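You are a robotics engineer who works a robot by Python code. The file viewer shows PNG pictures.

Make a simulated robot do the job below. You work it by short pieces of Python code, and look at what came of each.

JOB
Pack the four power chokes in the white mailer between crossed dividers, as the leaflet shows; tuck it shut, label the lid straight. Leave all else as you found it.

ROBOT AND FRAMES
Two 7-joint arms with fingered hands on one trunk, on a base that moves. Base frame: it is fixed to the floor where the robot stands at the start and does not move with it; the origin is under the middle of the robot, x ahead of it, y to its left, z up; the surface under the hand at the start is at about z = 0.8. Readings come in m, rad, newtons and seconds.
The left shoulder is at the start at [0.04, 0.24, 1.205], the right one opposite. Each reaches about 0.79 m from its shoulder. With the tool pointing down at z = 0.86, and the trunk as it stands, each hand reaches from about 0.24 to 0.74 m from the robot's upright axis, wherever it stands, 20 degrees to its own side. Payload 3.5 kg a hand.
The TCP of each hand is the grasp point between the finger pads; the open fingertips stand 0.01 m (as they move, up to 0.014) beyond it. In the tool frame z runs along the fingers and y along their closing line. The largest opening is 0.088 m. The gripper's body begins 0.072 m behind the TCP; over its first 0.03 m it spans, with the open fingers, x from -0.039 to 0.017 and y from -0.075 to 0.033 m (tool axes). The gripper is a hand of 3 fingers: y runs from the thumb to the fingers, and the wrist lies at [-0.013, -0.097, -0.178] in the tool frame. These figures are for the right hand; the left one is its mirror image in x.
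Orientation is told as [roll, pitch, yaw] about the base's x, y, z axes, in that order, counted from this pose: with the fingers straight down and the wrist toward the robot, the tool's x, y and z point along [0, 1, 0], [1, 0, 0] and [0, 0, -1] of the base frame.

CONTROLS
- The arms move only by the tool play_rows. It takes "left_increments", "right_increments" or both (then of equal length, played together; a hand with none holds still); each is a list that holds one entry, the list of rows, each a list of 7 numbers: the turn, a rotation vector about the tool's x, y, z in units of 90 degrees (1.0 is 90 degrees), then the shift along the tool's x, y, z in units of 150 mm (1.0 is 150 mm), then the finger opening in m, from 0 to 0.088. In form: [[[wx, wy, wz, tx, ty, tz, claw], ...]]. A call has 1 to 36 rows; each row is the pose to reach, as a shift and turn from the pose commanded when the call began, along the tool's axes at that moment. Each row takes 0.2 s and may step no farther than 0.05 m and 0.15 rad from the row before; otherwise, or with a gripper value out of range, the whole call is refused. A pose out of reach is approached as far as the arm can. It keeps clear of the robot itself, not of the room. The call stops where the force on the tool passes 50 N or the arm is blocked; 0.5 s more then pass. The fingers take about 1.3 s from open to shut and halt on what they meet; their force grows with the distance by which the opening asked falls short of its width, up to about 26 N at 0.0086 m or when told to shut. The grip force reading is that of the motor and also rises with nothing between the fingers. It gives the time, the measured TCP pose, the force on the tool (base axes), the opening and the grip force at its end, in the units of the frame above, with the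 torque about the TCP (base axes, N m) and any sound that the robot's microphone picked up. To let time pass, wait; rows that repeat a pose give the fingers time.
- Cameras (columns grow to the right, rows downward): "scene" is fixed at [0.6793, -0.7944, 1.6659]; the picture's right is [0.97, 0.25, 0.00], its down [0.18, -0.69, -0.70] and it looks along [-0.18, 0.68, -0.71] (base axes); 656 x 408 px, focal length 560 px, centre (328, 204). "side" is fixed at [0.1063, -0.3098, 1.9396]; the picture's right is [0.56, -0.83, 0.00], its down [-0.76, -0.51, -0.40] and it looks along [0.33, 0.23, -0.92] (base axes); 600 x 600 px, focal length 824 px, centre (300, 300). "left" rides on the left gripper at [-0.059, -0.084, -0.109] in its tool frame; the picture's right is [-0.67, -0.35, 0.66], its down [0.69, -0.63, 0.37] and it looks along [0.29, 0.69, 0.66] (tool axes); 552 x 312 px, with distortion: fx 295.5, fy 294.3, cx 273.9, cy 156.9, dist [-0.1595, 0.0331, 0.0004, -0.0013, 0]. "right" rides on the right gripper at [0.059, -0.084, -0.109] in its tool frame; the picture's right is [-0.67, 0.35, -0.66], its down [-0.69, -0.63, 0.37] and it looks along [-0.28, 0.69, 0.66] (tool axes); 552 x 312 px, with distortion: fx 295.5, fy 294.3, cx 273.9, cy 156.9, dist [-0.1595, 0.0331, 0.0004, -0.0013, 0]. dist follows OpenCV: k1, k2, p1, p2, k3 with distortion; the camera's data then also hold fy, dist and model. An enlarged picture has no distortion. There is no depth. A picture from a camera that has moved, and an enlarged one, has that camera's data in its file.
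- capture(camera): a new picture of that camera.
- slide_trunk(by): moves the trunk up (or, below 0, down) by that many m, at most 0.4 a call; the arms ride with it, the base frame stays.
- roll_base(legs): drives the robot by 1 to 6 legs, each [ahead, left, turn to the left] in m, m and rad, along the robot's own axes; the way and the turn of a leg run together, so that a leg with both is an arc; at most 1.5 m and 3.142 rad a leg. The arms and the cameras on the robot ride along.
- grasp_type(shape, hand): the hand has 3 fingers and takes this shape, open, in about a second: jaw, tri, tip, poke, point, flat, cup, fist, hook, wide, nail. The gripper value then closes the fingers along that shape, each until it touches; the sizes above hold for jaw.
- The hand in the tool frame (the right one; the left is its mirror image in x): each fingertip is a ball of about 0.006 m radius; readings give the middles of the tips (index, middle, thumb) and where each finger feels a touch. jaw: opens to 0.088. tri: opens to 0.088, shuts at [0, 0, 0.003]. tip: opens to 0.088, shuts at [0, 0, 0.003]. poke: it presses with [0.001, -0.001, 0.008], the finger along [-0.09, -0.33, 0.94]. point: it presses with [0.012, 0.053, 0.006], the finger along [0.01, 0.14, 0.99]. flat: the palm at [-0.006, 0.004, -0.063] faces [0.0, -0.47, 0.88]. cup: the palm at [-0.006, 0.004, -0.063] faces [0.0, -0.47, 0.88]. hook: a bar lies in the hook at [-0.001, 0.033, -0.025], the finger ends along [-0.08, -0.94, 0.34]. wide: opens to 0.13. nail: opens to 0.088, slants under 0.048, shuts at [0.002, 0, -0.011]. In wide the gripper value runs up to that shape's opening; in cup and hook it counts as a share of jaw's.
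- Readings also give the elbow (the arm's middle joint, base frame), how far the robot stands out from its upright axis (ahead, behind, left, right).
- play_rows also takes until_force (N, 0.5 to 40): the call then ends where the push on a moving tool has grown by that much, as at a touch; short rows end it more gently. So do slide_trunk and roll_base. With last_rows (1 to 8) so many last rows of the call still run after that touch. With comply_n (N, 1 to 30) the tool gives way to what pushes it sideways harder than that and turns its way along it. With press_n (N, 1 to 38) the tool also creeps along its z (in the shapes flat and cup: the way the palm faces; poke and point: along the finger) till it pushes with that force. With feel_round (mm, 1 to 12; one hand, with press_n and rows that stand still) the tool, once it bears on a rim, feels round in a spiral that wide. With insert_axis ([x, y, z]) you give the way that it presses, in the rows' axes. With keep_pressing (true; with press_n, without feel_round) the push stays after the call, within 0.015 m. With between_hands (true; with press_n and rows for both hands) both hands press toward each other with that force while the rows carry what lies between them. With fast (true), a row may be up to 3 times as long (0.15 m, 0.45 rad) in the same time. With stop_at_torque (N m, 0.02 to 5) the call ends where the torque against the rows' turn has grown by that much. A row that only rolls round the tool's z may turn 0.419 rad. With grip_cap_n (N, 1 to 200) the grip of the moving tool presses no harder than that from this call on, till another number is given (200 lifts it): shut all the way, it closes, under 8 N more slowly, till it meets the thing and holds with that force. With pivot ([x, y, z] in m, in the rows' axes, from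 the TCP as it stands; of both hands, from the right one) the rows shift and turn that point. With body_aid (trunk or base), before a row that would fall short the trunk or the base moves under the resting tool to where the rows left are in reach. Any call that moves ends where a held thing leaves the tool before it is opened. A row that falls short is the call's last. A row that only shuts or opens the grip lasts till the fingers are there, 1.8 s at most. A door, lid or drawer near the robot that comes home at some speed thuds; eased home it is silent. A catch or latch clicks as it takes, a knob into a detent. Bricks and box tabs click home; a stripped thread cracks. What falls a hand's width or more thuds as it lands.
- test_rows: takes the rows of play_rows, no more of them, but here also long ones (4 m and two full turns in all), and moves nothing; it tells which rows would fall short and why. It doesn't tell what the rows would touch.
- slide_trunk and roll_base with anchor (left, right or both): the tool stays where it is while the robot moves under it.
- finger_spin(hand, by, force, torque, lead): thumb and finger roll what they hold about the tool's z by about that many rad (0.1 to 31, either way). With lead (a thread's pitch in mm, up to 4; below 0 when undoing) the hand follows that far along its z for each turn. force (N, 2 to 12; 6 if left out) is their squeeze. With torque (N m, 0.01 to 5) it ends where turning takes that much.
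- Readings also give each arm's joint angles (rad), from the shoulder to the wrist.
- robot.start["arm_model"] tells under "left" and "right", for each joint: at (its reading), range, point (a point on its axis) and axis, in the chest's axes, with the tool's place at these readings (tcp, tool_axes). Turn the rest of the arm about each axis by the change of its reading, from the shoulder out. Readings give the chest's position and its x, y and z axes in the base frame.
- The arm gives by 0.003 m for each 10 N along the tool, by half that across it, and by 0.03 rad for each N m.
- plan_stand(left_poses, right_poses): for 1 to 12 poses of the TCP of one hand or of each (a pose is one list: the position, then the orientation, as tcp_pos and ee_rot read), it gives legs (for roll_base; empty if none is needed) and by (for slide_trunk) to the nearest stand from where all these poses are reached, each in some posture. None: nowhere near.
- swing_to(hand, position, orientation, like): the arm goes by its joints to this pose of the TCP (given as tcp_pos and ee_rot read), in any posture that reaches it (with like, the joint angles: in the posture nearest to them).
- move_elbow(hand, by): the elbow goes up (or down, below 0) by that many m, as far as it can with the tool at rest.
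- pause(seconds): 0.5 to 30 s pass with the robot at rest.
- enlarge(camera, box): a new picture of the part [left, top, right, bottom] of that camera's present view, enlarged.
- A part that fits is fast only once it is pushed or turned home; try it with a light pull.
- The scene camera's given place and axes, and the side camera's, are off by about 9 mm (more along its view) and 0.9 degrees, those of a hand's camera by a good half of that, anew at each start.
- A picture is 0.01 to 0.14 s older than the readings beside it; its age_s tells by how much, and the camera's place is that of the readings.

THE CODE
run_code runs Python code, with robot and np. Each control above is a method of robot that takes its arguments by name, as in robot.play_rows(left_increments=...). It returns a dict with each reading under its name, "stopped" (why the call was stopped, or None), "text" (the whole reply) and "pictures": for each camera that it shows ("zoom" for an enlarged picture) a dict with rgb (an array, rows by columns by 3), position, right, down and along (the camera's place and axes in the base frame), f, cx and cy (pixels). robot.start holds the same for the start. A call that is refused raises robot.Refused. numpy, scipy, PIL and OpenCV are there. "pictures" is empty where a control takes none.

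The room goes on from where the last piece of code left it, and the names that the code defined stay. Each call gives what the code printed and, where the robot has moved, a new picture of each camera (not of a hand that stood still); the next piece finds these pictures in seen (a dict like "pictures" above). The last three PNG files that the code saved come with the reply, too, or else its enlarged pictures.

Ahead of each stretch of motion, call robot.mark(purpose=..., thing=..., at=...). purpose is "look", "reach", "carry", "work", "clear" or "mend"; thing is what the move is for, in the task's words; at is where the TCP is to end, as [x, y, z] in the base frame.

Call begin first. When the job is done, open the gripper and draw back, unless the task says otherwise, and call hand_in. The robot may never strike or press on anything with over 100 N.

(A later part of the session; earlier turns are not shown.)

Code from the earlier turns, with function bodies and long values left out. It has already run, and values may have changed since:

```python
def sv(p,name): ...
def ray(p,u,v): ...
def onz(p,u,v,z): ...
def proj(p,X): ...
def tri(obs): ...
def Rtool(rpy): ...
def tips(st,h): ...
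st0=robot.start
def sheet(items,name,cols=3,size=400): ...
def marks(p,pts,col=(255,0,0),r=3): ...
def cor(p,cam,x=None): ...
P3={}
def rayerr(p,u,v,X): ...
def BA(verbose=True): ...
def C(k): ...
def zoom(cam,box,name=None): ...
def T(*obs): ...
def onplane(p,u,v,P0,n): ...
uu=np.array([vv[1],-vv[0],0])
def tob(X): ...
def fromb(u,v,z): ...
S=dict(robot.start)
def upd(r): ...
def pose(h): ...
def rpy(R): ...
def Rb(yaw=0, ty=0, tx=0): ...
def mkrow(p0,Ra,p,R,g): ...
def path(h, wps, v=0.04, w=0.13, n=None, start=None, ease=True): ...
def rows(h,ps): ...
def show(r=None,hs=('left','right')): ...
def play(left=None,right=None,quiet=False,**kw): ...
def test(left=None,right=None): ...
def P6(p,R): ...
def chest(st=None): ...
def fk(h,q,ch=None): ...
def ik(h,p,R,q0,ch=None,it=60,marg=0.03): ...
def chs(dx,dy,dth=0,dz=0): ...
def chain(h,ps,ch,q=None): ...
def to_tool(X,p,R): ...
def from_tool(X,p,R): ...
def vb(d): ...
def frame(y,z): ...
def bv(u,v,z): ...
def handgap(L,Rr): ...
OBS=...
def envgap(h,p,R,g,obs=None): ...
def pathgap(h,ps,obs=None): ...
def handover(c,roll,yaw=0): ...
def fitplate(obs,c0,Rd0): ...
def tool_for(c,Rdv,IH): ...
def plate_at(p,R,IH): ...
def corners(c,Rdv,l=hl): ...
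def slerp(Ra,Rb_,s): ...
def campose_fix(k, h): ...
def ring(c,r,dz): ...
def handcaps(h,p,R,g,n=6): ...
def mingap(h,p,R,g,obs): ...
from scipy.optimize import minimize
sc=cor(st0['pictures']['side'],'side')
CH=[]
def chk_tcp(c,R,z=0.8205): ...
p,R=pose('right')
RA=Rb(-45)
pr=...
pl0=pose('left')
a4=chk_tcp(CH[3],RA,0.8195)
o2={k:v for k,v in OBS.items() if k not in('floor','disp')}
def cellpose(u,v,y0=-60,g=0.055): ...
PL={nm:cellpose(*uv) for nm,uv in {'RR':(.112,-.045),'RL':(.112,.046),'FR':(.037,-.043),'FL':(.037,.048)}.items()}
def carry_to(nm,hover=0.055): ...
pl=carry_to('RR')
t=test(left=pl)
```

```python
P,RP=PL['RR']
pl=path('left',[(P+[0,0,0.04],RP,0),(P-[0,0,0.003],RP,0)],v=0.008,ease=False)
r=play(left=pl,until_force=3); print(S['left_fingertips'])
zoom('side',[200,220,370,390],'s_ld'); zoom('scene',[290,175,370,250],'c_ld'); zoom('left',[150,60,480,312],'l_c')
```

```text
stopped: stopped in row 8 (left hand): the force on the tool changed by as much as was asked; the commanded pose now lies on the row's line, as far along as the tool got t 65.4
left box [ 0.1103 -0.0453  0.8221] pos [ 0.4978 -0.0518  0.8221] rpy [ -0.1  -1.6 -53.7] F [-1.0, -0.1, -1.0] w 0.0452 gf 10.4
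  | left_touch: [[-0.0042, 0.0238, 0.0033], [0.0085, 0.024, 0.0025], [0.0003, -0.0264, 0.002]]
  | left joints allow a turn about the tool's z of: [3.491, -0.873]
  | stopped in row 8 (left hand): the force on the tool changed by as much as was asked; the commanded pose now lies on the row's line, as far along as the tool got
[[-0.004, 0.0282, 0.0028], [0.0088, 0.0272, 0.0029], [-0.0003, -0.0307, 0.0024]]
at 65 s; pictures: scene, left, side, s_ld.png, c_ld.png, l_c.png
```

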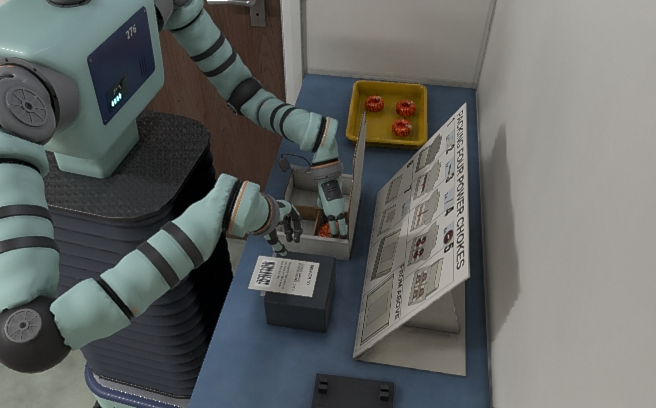

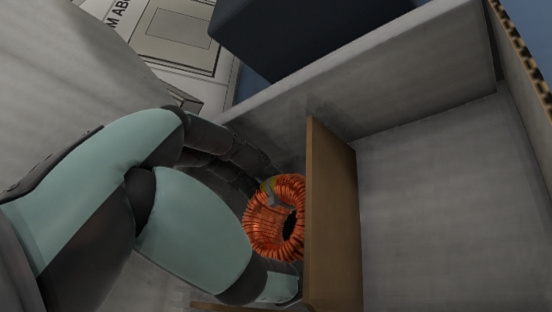

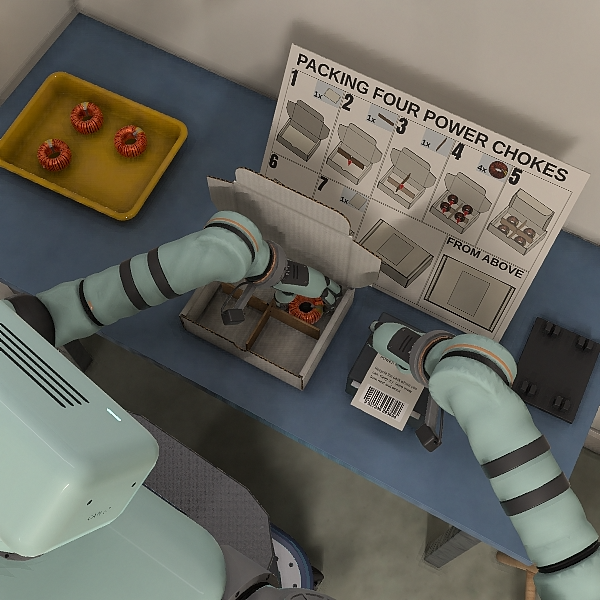

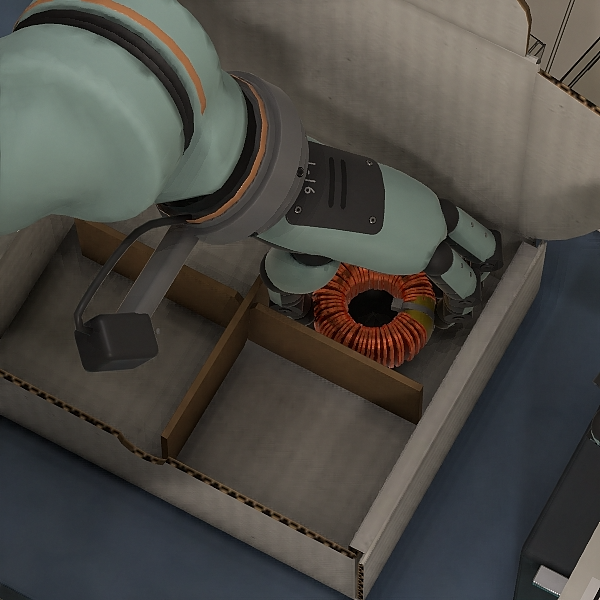

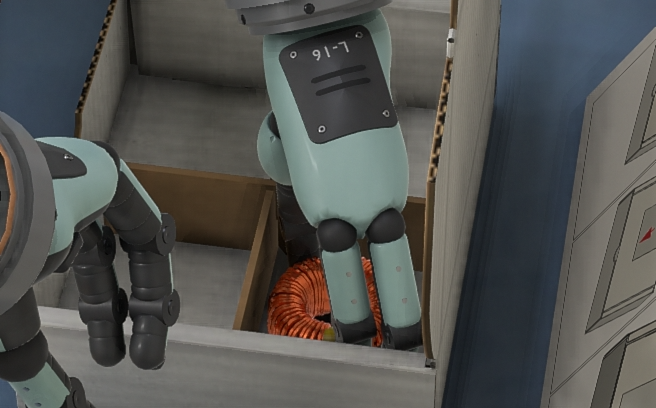

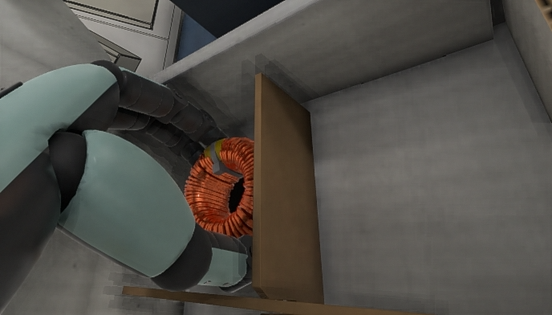

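```python
def fetch(i,yaw):
    p,R=pose('left'); b=tob(p); RA=Rb(yaw); a=chk_tcp(CH[i],RA,0.8195); c=tob(a)
    robot.mark(purpose='clear',thing='power choke',at=[float(x) for x in p+[0,0,0.055]])
    q=p-R[:,1]*0.0008
    pl=[(q,R,0.055)]+path('left',[(q+[0,0,0.03],R,0.055),(q+[0,0,0.052]-0.002*uu,R,0.055),(fromb(min(b[0],0.085),b[1]+0.06,0.895),R,0.06),(fromb(0.08,0.19,0.90),slerp(R,RA,0.4),0.066),(fromb(c[0]-0.02,c[1]-0.03,0.885),RA,0.068),(a+[0,0,0.028],RA,0.068)],start=(q,R,0.055),v=0.04)
    print(len(pl),pathgap('left',pl)); t=test(left=pl+[(a,RA,0.06)])
    if 'every row' not in t['text']: return False
    r=play(left=pl)
    if r['stopped']: return False
    robot.mark(purpose='reach',thing='power choke',at=[float(x) for x in a])
    r=play(left=path('left',[(a,RA,0.061)],v=0.012)+[(a,RA,0.0)]*2,grip_cap_n=10); print(S['left_fingertips'])
    zoom('left',[200,130,420,312],'l_c'); zoom('side',[180,230,360,410],'s_ld')
    return True
fetch(2,-40)
```

```text
18 {'front': 0.061, 'lw': 0.031, 'rw': 0.0, 'lid': 0.003, 'wings': 0.002, 'floor': 0.009, 'disp': 0.06, 'long': -0.001, 'short': 0.001}
every row is in reach
left fingertips at the last pose, as now bent (base frame): [[0.603, 0.326, 0.816], [0.609, 0.337, 0.816], [0.557, 0.363, 0.817]]
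stopped: None t 70.2
left box [0.2329 0.3401 0.8454] pos [0.5837 0.3434 0.8454] rpy [ -0.2   0.1 -34.8] F [0.2, -0.1, -0.3] w 0.0674 gf 0.1
  | left joints allow a turn about the tool's z of: [0.698, -2.967]
stopped: None t 72.4
left box [0.2293 0.3415 0.8197] pos [0.58   0.3445 0.8197] rpy [ -0.2   0.1 -34.5] F [-0.3, -0.2, 0.1] w 0.0458 gf 10.3
  | left_mean force: [0.07, -0.1, -0.18]
  | left_touch: [[-0.0038, 0.0257, 0.0035], [0.0086, 0.0247, 0.0025], [0.0011, -0.0257, 0.0023]]
  | right_mean force: [0.11, -0.07, 0.1]
  | left joints allow a turn about the tool's z of: [0.698, -2.793]
[[-0.0051, 0.0287, 0.0025], [0.009, 0.0287, 0.0029], [-0.0006, -0.0307, 0.0029]]
at 72 s; pictures: scene, left, side, l_c.png, s_ld.png
```

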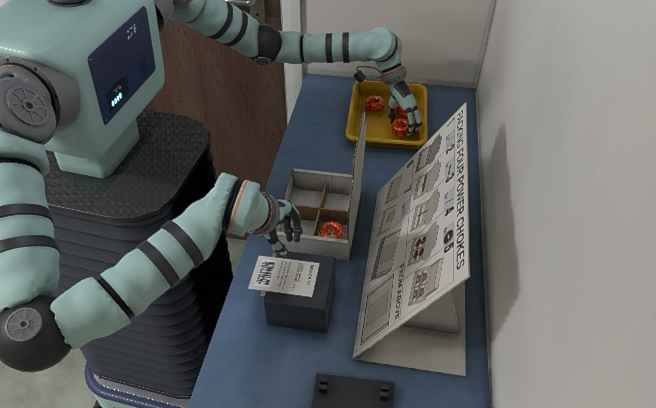

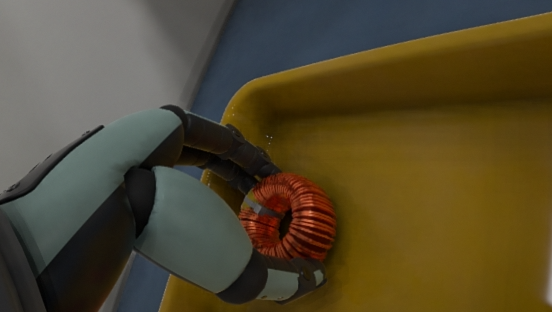

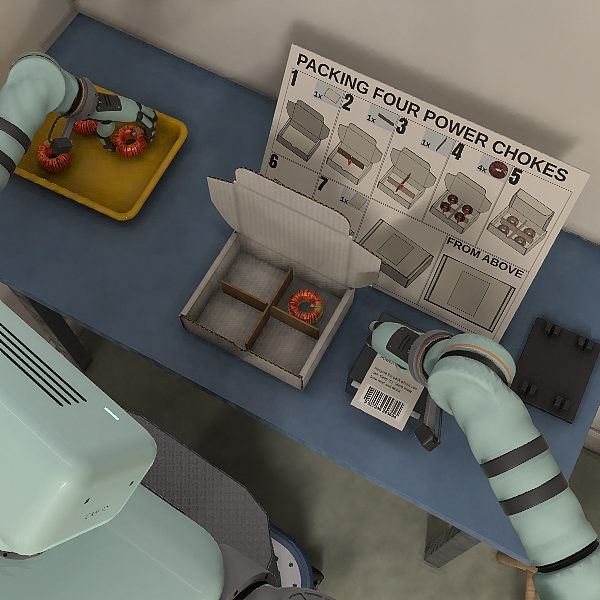

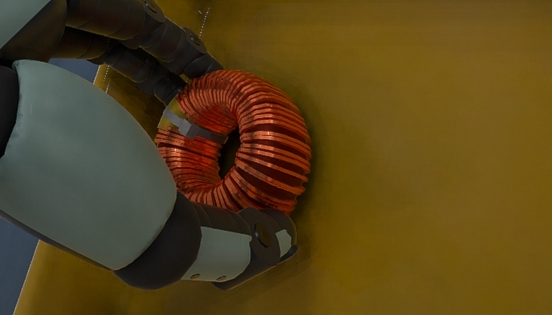

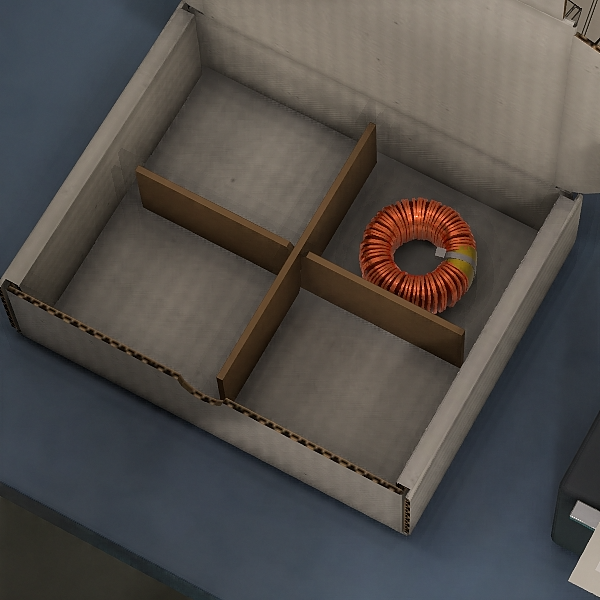

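```python
def place(nm):
    p,R=pose('left'); P,RP=PL[nm]; b=tob(P); s=tob(p)
    robot.mark(purpose='carry',thing='power choke',at=[float(a) for a in P])
    w=[(p+[0,0,0.025],R,0),(fromb(s[0]-0.025,s[1]-0.03,0.885),slerp(R,RP,0.15),0),(fromb(min(0.075,b[0]+0.03),0.185,0.90),slerp(R,RP,0.7),0),(fromb(min(b[0],0.096),b[1]+0.028,0.893),RP,0),(P+[0,0,0.055]-0.001*uu,RP,0)]
    pl=path('left',w,v=0.04); g=pathgap('left',[(a,b_,0.05) for a,b_,c in pl]); print(len(pl),g); t=test(left=pl)
    if 'every row' not in t['text'] or min(g.values())<0.0015: return False
    r=play(left=pl)
    if r['stopped'] or S['left_grip_width']<0.04: return False
    pl=path('left',[(P+[0,0,0.04],RP,0),(P-[0,0,0.003],RP,0)],v=0.008,ease=False)
    r=play(left=pl,until_force=3); print(S['left_fingertips'])
    zoom('side',[180,220,370,410],'s_ld'); zoom('left',[150,60,480,312],'l_c')
    return True
OBS['short']=([.011,-.0043,.8],[.147,-.0013,.8445]); o2['short']=OBS['short']
place('RL')
```

```text
13 {'front': 0.078, 'lw': 0.017, 'rw': 0.099, 'lid': 0.006, 'wings': 0.005, 'floor': 0.028, 'disp': 0.152, 'long': 0.028, 'short': 0.027}
every row is in reach
left fingertips at the last pose, as now bent (base frame): [[0.499, 0.014, 0.871], [0.511, 0.021, 0.871], [0.472, 0.067, 0.874]]
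stopped: None t 75.6
left box [0.1102 0.0475 0.8746] pos [0.489  0.0406 0.8746] rpy [  0.3   2.6 -58.5] F [0.8, 0.2, -1.9] w 0.0448 gf 10.0
  | left_touch: [[-0.004, 0.0253, 0.0033], [0.008, 0.0251, 0.0023], [0.0014, -0.0261, 0.0021]]
  | left joints allow a turn about the tool's z of: [4.363, -1.571]
stopped: stopped in row 8 (left hand): the force on the tool changed by as much as was asked; the commanded pose now lies on the row's line, as far along as the tool got t 78.6
left box [0.1097 0.0469 0.8205] pos [0.4886 0.04   0.8205] rpy [  0.2   2.1 -58.6] F [-0.3, -0.5, -0.1] w 0.0448 gf 9.9
  | left_touch: [[-0.0038, 0.0253, 0.0029], [0.0084, 0.0256, 0.0024], [0.0017, -0.0259, 0.0024]]
  | left joints allow a turn about the tool's z of: [4.189, -1.396]
  | stopped in row 8 (left hand): the force on the tool changed by as much as was asked; the commanded pose now lies on the row's line, as far along as the tool got
[[-0.0051, 0.0284, 0.0037], [0.009, 0.0287, 0.0029], [-0.0006, -0.0307, 0.0029]]
at 79 s; pictures: scene, left, side, s_ld.png, l_c.png
```

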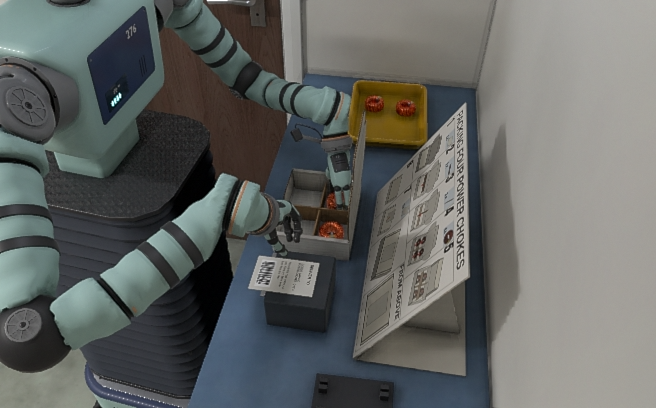

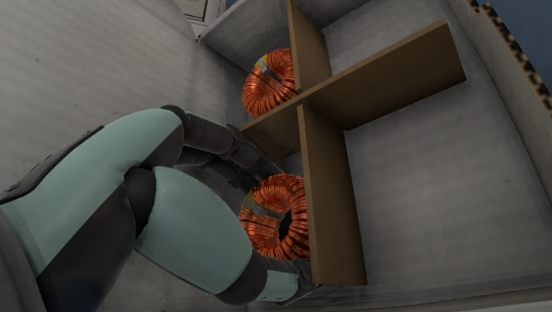

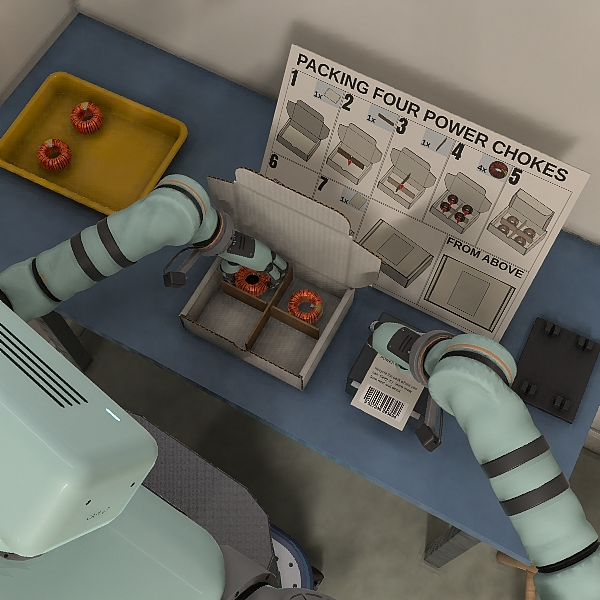

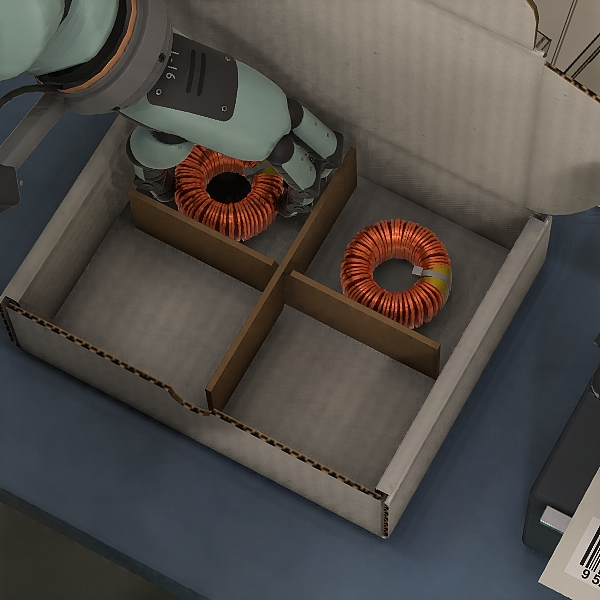

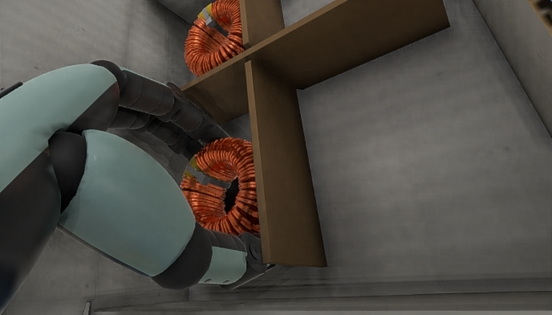

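```python
for n,(u,v,z) in {'rim out far':(380,157,0.832),'rim in far':(370,172,0.832),'rim out left':(75,190,0.832),'rim in left':(88,198,0.832),'floor far':(350,205,0.802)}.items(): print(n,tob(onz(C('s_ch'),u,v,z)))
print(tob(onz(C('c_b3'),593,100,0.832)),tob(onz(C('c_b3'),575,100,0.832)),tob(onz(C('c_b3'),552,110,0.802)))
tr_={'far':([.284,.27,.8],[.30,.5,.832]),'left':([.1,.488,.8],[.3,.51,.832]),'c0':([.13,.41,.8],[.172,.457,.828])}
for yaw in(-20,-30,-40,-45):
    RA=Rb(yaw); a=chk_tcp(CH[1],RA,0.8195); print(yaw,mingap('left',a,RA,0.066,tr_),tob(from_tool([0.013,-0.097,-0.178],a,RA)))
    test(left=[(fromb(0.09,0.2,0.9),Rb(-50),0.06),(a+[0,0,0.06],RA,0.06),(a,RA,0.06)])
```

```text
rim out far [0.2909 0.384  0.832 ]
rim in far [0.2801 0.3834 0.832 ]
rim out left [0.1942 0.5163 0.832 ]
rim in left [0.1933 0.5071 0.832 ]
floor far [0.2721 0.3983 0.802 ]
[0.2899 0.3843 0.832 ] [0.281  0.3829 0.832 ] [0.2715 0.4147 0.802 ]
-20 [-0.0062  0.0406  0.0163] [0.1478 0.473  0.9975]
every row is in reach
left fingertips at the last pose, as now bent (base frame): [[0.604, 0.42, 0.816], [0.608, 0.433, 0.816], [0.549, 0.439, 0.817]]
-30 [-0.0043  0.0343  0.0186] [0.1568 0.4874 0.9975]
every row is in reach
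left fingertips at the last pose, as now bent (base frame): [[0.601, 0.415, 0.816], [0.608, 0.428, 0.816], [0.551, 0.444, 0.817]]
-40 [-0.0009  0.0284  0.022 ] [0.1682 0.5001 0.9975]
every row is in reach
left fingertips at the last pose, as now bent (base frame): [[0.598, 0.412, 0.816], [0.607, 0.423, 0.816], [0.553, 0.449, 0.817]]
-45 [0.0013 0.0255 0.0241] [0.1747 0.5056 0.9975]
every row is in reach
left fingertips at the last pose, as now bent (base frame): [[0.596, 0.41, 0.816], [0.606, 0.42, 0.816], [0.555, 0.451, 0.817]]
at 79 s; pictures: scene, side
```

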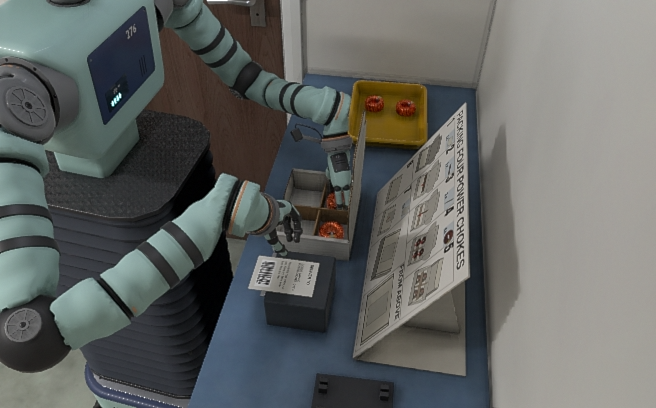

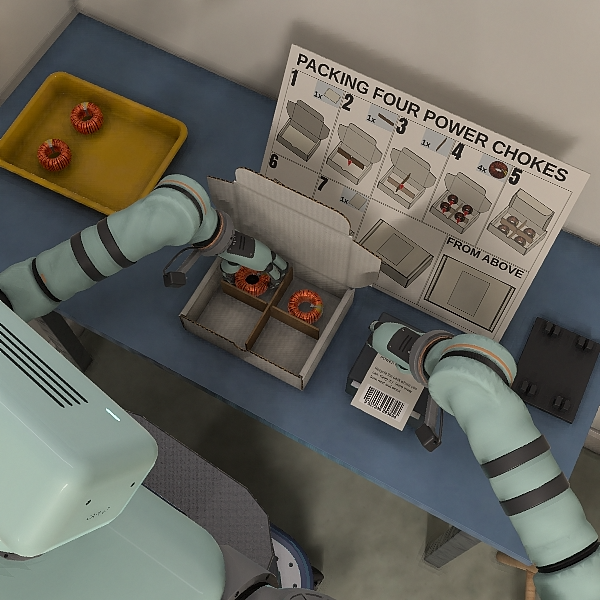

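```python
tr_['far']=([.280,.27,.8],[.30,.5,.832])
RA=Rb(-55); a=chk_tcp(CH[1],RA,0.8195); print(mingap('left',a,RA,0.064,tr_),tob(from_tool([0.013,-0.097,-0.178],a,RA)))
fetch(1,-55); print(tob(S['left_elbow']))
```

```text
[0.003  0.021  0.0295] [0.189  0.5149 0.9975]
17 {'front': 0.067, 'lw': 0.004, 'rw': 0.088, 'lid': 0.006, 'wings': 0.005, 'floor': 0.007, 'disp': 0.148, 'long': 0.002, 'short': 0.002}
every row is in reach
left fingertips at the last pose, as now bent (base frame): [[0.592, 0.407, 0.816], [0.603, 0.416, 0.816], [0.558, 0.455, 0.817]]
stopped: None t 83.5
left box [0.2351 0.4294 0.8447] pos [0.5776 0.4325 0.8447] rpy [ -0.5   0.1 -49.8] F [0.5, 0.5, 0.2] w 0.0673 gf 0.1
  | left joints allow a turn about the tool's z of: [0.0, -2.967]
stopped: None t 86.0
left box [0.2347 0.4261 0.8206] pos [0.5775 0.4292 0.8206] rpy [  0.4   0.1 -49.7] F [-0.3, 0.5, 0.0] w 0.0465 gf 9.6
  | left_mean force: [0.26, -0.39, -0.18]
  | left_touch: [[-0.0038, 0.0221, 0.0041], [0.0078, 0.0222, 0.003], [0.0012, -0.0291, 0.0025]]
  | right_mean force: [-0.14, 0.24, -0.45]
  | left joints allow a turn about the tool's z of: [0.0, -2.967]
[[-0.0051, 0.0259, 0.0025], [0.0089, 0.0261, 0.0031], [0.0003, -0.0327, 0.0032]]
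[-0.0544  0.3763  1.0768]
at 86 s; pictures: scene, left, side, l_c.png, s_ld.png
```

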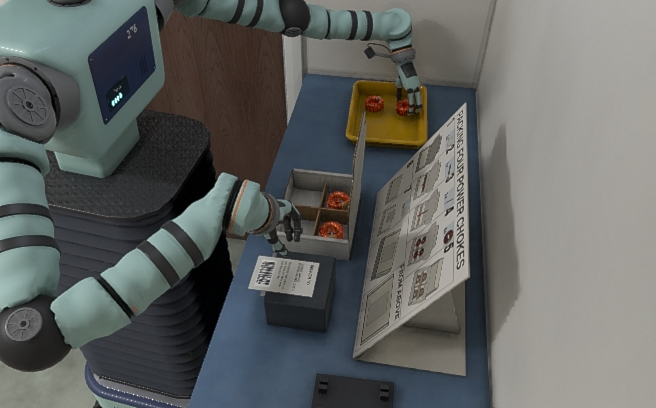

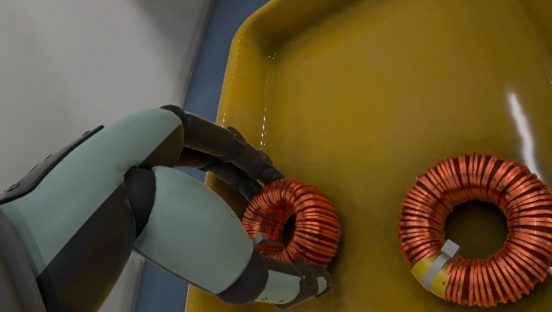

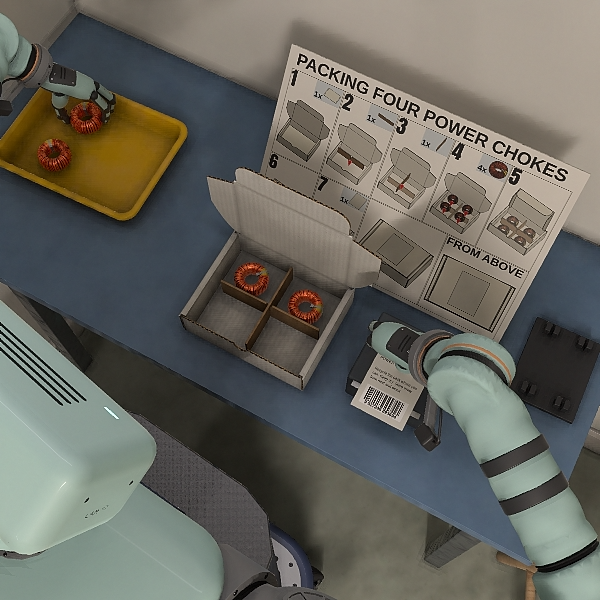

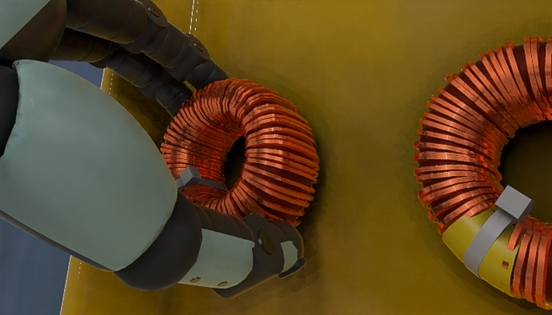

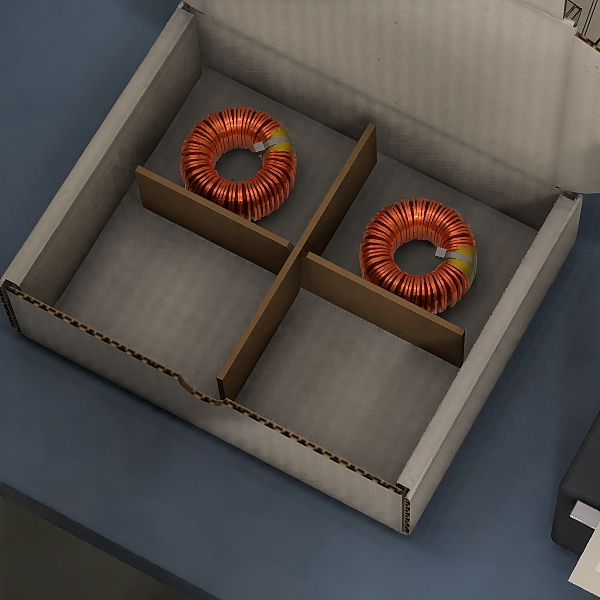

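```python
for nm,uv in {'FR':(.046,-.043),'FL':(.046,.048)}.items():
    P,RP=cellpose(*uv,y0=-118); PL[nm+'2']=(P,RP)
    test(left=[(pose('left')[0]+[0,0,0.06],pose('left')[1],0),(fromb(0.06,0.185,0.90),Rb(-90),0),(P+[0,0,0.06],RP,0),(P,RP,0)])
    print(handgap((P+[0,0,0.06],RP,0.055),(*pose('right'),0.02)))
    for q,e,elb in chain('left',[(fromb(0.06,0.185,0.90),Rb(-90)),(P+[0,0,0.06],RP),(P,RP)],chest()): print('  L',q.round(2),round(e,4),tob(elb).round(2))
```

```text
[ 0.0422 -0.0415  0.821 ] [-126.    1.] {'front': -2.1, 'lw': 68.4, 'rw': -2.3, 'lid': -1.2, 'wings': -2.2, 'long': 8.1, 'short': -2.1}
every row is in reach
left fingertips at the last pose, as now bent (base frame): [[0.413, -0.073, 0.821], [0.425, -0.081, 0.821], [0.448, -0.025, 0.821]]
0.0849796935598619
  L [ 0.29  0.75 -0.12  1.93  2.   -1.91 -0.32] 0.0 [-0.17  0.4   0.99]
  L [ 0.73  0.31 -0.6   1.61  1.94 -2.05 -0.44] 0.0001 [-0.07  0.24  0.99]
  L [ 0.64  0.23 -0.58  1.48  1.79 -1.99 -0.63] 0.0 [-0.09  0.23  0.97]
[0.0476 0.0494 0.821 ] [-119.   -1.] {'front': 6.8, 'lw': -0.6, 'rw': 86.6, 'lid': 15.2, 'wings': -0.4, 'long': 7.1, 'short': -0.6}
every row is in reach
left fingertips at the last pose, as now bent (base frame): [[0.412, 0.016, 0.821], [0.425, 0.01, 0.821], [0.44, 0.068, 0.82]]
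0.164813719916192
  L [ 0.29  0.75 -0.12  1.93  2.   -1.91 -0.32] 0.0 [-0.17  0.4   0.99]
  L [ 0.58  0.52 -0.47  1.76  2.04 -2.05 -0.45] 0.0 [-0.1   0.32  0.98]
  L [ 0.49  0.42 -0.44  1.63  1.88 -2.02 -0.63] 0.0 [-0.12  0.3   0.96]
at 86 s; pictures: scene, side
```

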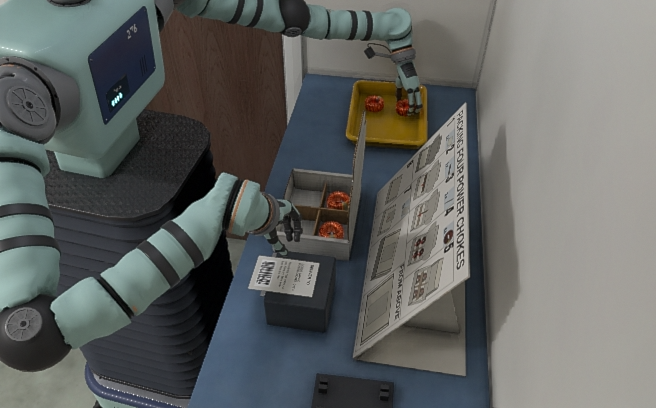

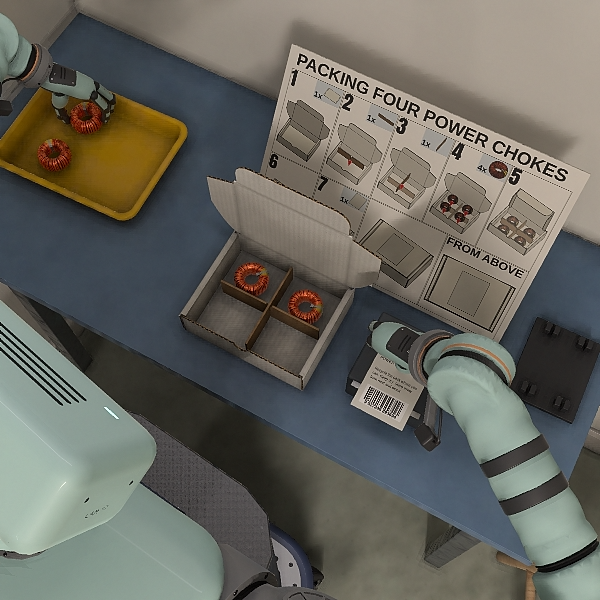

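```python
def backpose(v0,g=0.054):
    best=None
    for yaw in range(-80,-49,3):
        for tx in(-2,0,2):
            R=Rb(yaw,0,tx)
            for v in np.arange(v0-0.008,v0+0.0081,0.001):
                for u in np.arange(0.050,0.035,-0.001):
                    if best and u<=best[0]: break
                    if min(mingap('left',fromb(u,v,z),R,g,o2).min() for z in(0.821,0.83))>0.0006: best=(u,v,yaw,tx); break
    print(best); return fromb(best[0],best[1],0.821),Rb(best[2],0,best[3])
PL['FL0']=backpose(0.046); PL['FR0']=backpose(-0.043)
PL['FL']=(PL['FL0'][0]+PL['FL0'][1][:,1]*0.0025,PL['FL0'][1])
o_=dict(OBS)
place('FL')
```

```text
(np.float64(0.045), np.float64(0.04700000000000001), -71, -2)
(np.float64(0.03799999999999999), np.float64(-0.04399999999999999), -59, -2)
16 {'front': 0.028, 'lw': 0.016, 'rw': 0.096, 'lid': 0.061, 'wings': 0.045, 'floor': 0.027, 'disp': 0.149, 'long': 0.026, 'short': 0.027}
every row is in reach
left fingertips at the last pose, as now bent (base frame): [[0.431, 0.007, 0.877], [0.444, 0.012, 0.877], [0.411, 0.062, 0.875]]
stopped: None t 90.4
left box [0.0481 0.0459 0.8801] pos [0.4273 0.0332 0.8801] rpy [ -0.2  -2.3 -65.3] F [0.7, 0.5, -1.6] w 0.0458 gf 9.7
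  | left_touch: [[-0.0049, 0.0209, 0.0025], [0.0092, 0.0208, 0.0036], [0.0009, -0.0295, 0.0024]]
  | left joints allow a turn about the tool's z of: [4.363, -1.571]
stopped: stopped in row 8 (left hand): the force on the tool changed by as much as was asked; the commanded pose now lies on the row's line, as far along as the tool got t 93.6
left box [0.0434 0.0446 0.8208] pos [0.4228 0.0315 0.8208] rpy [  0.1  -1.7 -65.8] F [0.1, -0.2, -0.4] w 0.0455 gf 9.9
  | left_touch: [[-0.0038, 0.0208, 0.0035], [0.0086, 0.0216, 0.0033], [0.0014, -0.0293, 0.0032]]
  | left joints allow a turn about the tool's z of: [4.363, -1.222]
  | stopped in row 8 (left hand): the force on the tool changed by as much as was asked; the commanded pose now lies on the row's line, as far along as the tool got
[[-0.0043, 0.0249, 0.0036], [0.0094, 0.0252, 0.0027], [0.0007, -0.0328, 0.0026]]
at 94 s; pictures: scene, left, side, s_ld.png, l_c.png
```

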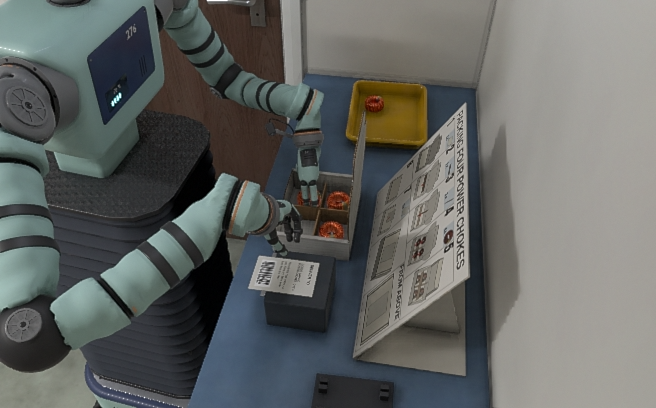

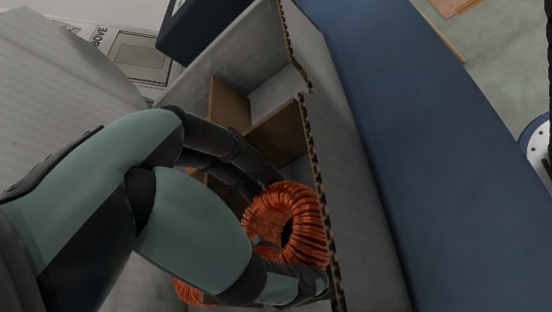

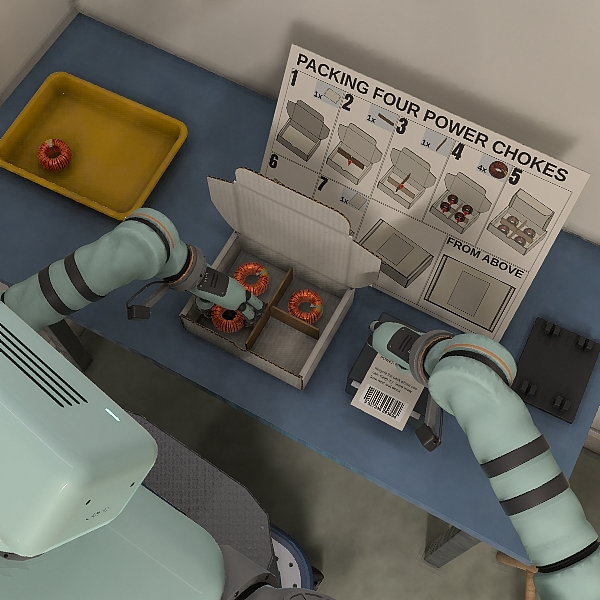

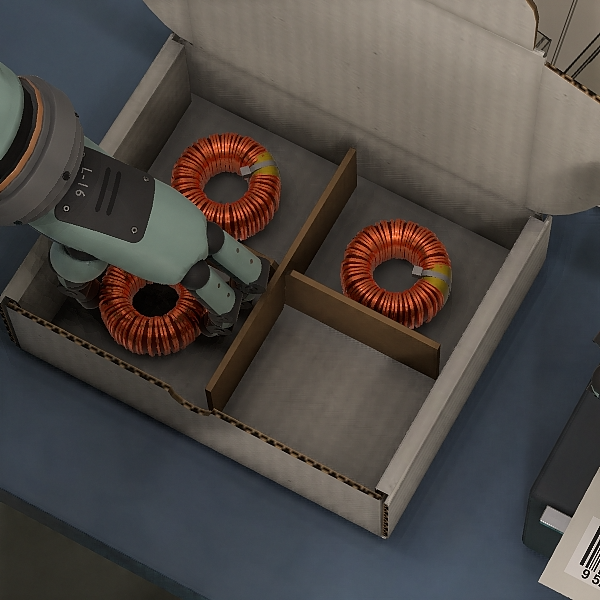

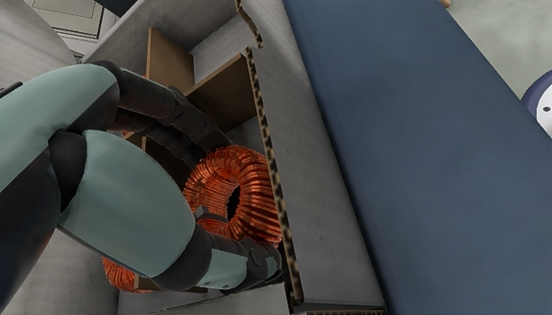

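```python
def fetch(i,yaw,back=0.0008):
    p,R=pose('left'); b=tob(p); RA=Rb(yaw); a=chk_tcp(CH[i],RA,0.8195); c=tob(a)
    robot.mark(purpose='clear',thing='power choke',at=[float(x) for x in p+[0,0,0.055]])
    q=p-R[:,1]*back
    pl=[(q,R,0.055)]+path('left',[(q+[0,0,0.03],R,0.055),(q+[0,0,0.056],R,0.055),(fromb(b[0]+0.01,b[1]+0.06,0.897),R,0.06),(fromb(0.08,0.22,0.90),slerp(R,RA,0.4),0.066),(fromb(c[0]-0.012,c[1]-0.035,0.885),RA,0.068),(a+[0,0,0.028],RA,0.068)],start=(q,R,0.055),v=0.04)
    print(len(pl),pathgap('left',pl)); t=test(left=pl+[(a,RA,0.06)])
    if 'every row' not in t['text']: return False
    r=play(left=pl)
    if r['stopped']: return False
    robot.mark(purpose='reach',thing='power choke',at=[float(x) for x in a])
    r=play(left=path('left',[(a,RA,0.061)],v=0.012)+[(a,RA,0.0)]*2,grip_cap_n=10); print(S['left_fingertips'])
    zoom('left',[200,130,420,312],'l_c'); zoom('side',[180,230,360,410],'s_ld')
    return True
fetch(0,-52,back=0.003)
```

```text
16 {'front': 0.012, 'lw': 0.001, 'rw': 0.087, 'lid': 0.06, 'wings': 0.047, 'floor': 0.008, 'disp': 0.146, 'long': 0.004, 'short': 0.001}
every row is in reach
left fingertips at the last pose, as now bent (base frame): [[0.506, 0.406, 0.817], [0.516, 0.415, 0.817], [0.47, 0.453, 0.817]]
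stopped: None t 97.8
left box [0.1503 0.4321 0.8471] pos [0.4929 0.4273 0.8471] rpy [ -0.5  -0.1 -46.5] F [-0.5, -0.3, -0.9] w 0.0681 gf 0.1
  | left joints allow a turn about the tool's z of: [1.047, -3.665]
stopped: None t 99.9
left box [0.1498 0.4359 0.8203] pos [0.492  0.431  0.8203] rpy [  0.2   0.1 -46.5] F [-0.8, 0.2, -1.0] w 0.0455 gf 10.1
  | left_mean force: [0.0, -0.3, 0.42]
  | left_touch: [[-0.0036, 0.0263, 0.0033], [0.008, 0.0246, 0.0024], [-0.0001, -0.0262, 0.0026]]
  | right_mean force: [0.24, -0.06, 0.03]
  | left joints allow a turn about the tool's z of: [0.873, -3.665]
[[-0.0052, 0.029, 0.0028], [0.0095, 0.0283, 0.0035], [0.0001, -0.0301, 0.0025]]
at 100 s; pictures: scene, left, side, l_c.png, s_ld.png
```

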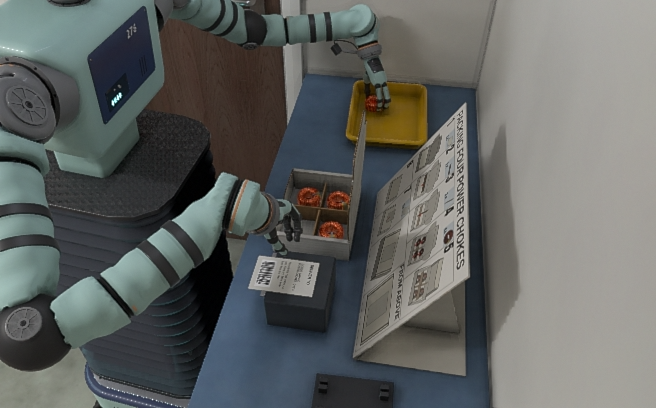

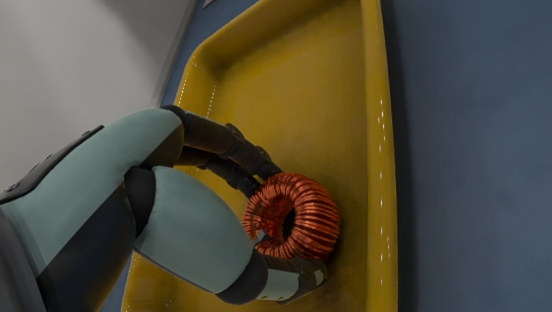

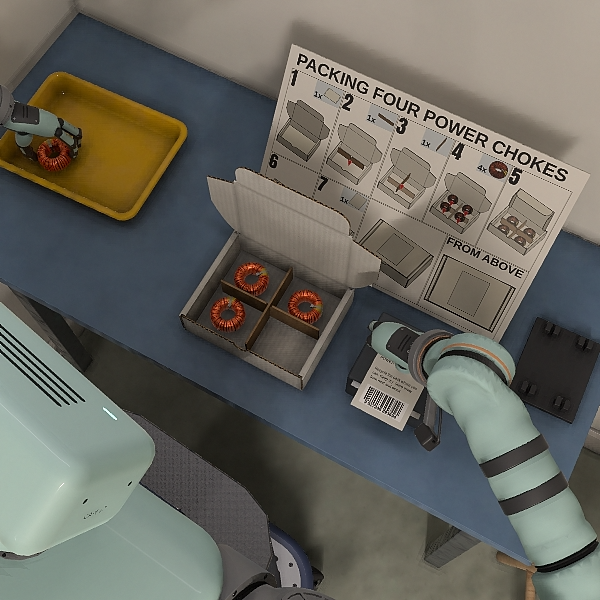

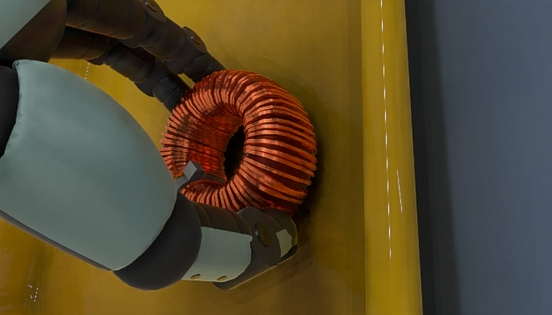

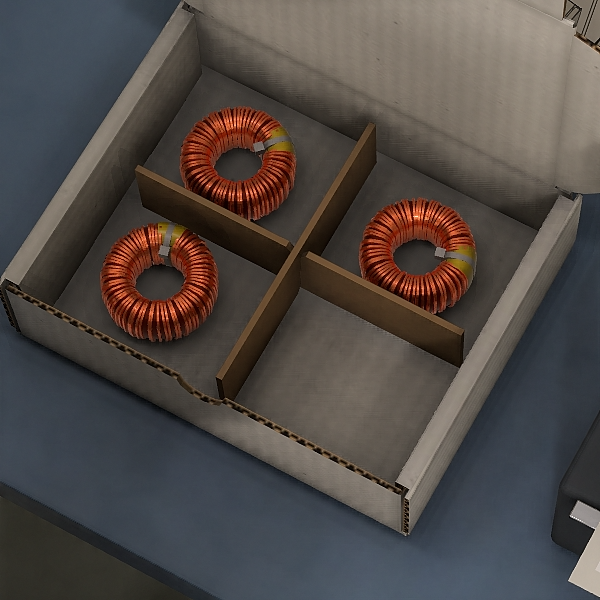

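```python
PL['FR']=(fromb(0.0415,-0.0435,0.821),Rb(-63,0,-2))
print(mingap('left',*PL['FR'],0.047,o2),mingap('left',*PL['FR'],0.054,o2),handgap((PL['FR'][0]+[0,0,0.06],PL['FR'][1],0.055),(*pose('right'),0.02)))
place('FR')
```

```text
[0.0076 0.0789 0.0017 0.0748 0.0738 0.0016 0.0021] [ 0.0073  0.0789  0.0002  0.0735  0.0732  0.0001 -0.0004] 0.08336787332004916
18 {'front': 0.021, 'lw': 0.032, 'rw': 0.018, 'lid': 0.054, 'wings': 0.044, 'floor': 0.027, 'disp': 0.066, 'long': 0.026, 'short': 0.024}
every row is in reach
left fingertips at the last pose, as now bent (base frame): [[0.438, -0.086, 0.873], [0.451, -0.078, 0.874], [0.411, -0.033, 0.872]]
stopped: None t 104.7
left box [ 0.0384 -0.044   0.8749] pos [ 0.4261 -0.0572  0.8749] rpy [  0.4  -2.  -57.9] F [-0.1, -0.3, -2.3] w 0.045 gf 9.8
  | left_touch: [[-0.003, 0.0251, 0.0027], [0.0076, 0.025, 0.0031], [-0.0003, -0.0258, 0.0019]]
  | left joints allow a turn about the tool's z of: [4.712, -1.047]
stopped: stopped in row 8 (left hand): the force on the tool changed by as much as was asked; the commanded pose now lies on the row's line, as far along as the tool got t 107.7
left box [ 0.0418 -0.0426  0.8222] pos [ 0.4294 -0.0555  0.8222] rpy [ -0.1  -1.8 -57.4] F [-0.7, 0.1, -2.0] w 0.0453 gf 10.4
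  | left_touch: [[-0.0031, 0.0252, 0.0029], [0.0089, 0.0253, 0.0027], [0.0006, -0.0253, 0.0009]]
  | left joints allow a turn about the tool's z of: [2.793, -0.873]
  | stopped in row 8 (left hand): the force on the tool changed by as much as was asked; the commanded pose now lies on the row's line, as far along as the tool got
[[-0.0052, 0.029, 0.0028], [0.0087, 0.0283, 0.0037], [0.0011, -0.0304, 0.0019]]
at 108 s; pictures: scene, left, side, s_ld.png, l_c.png
```

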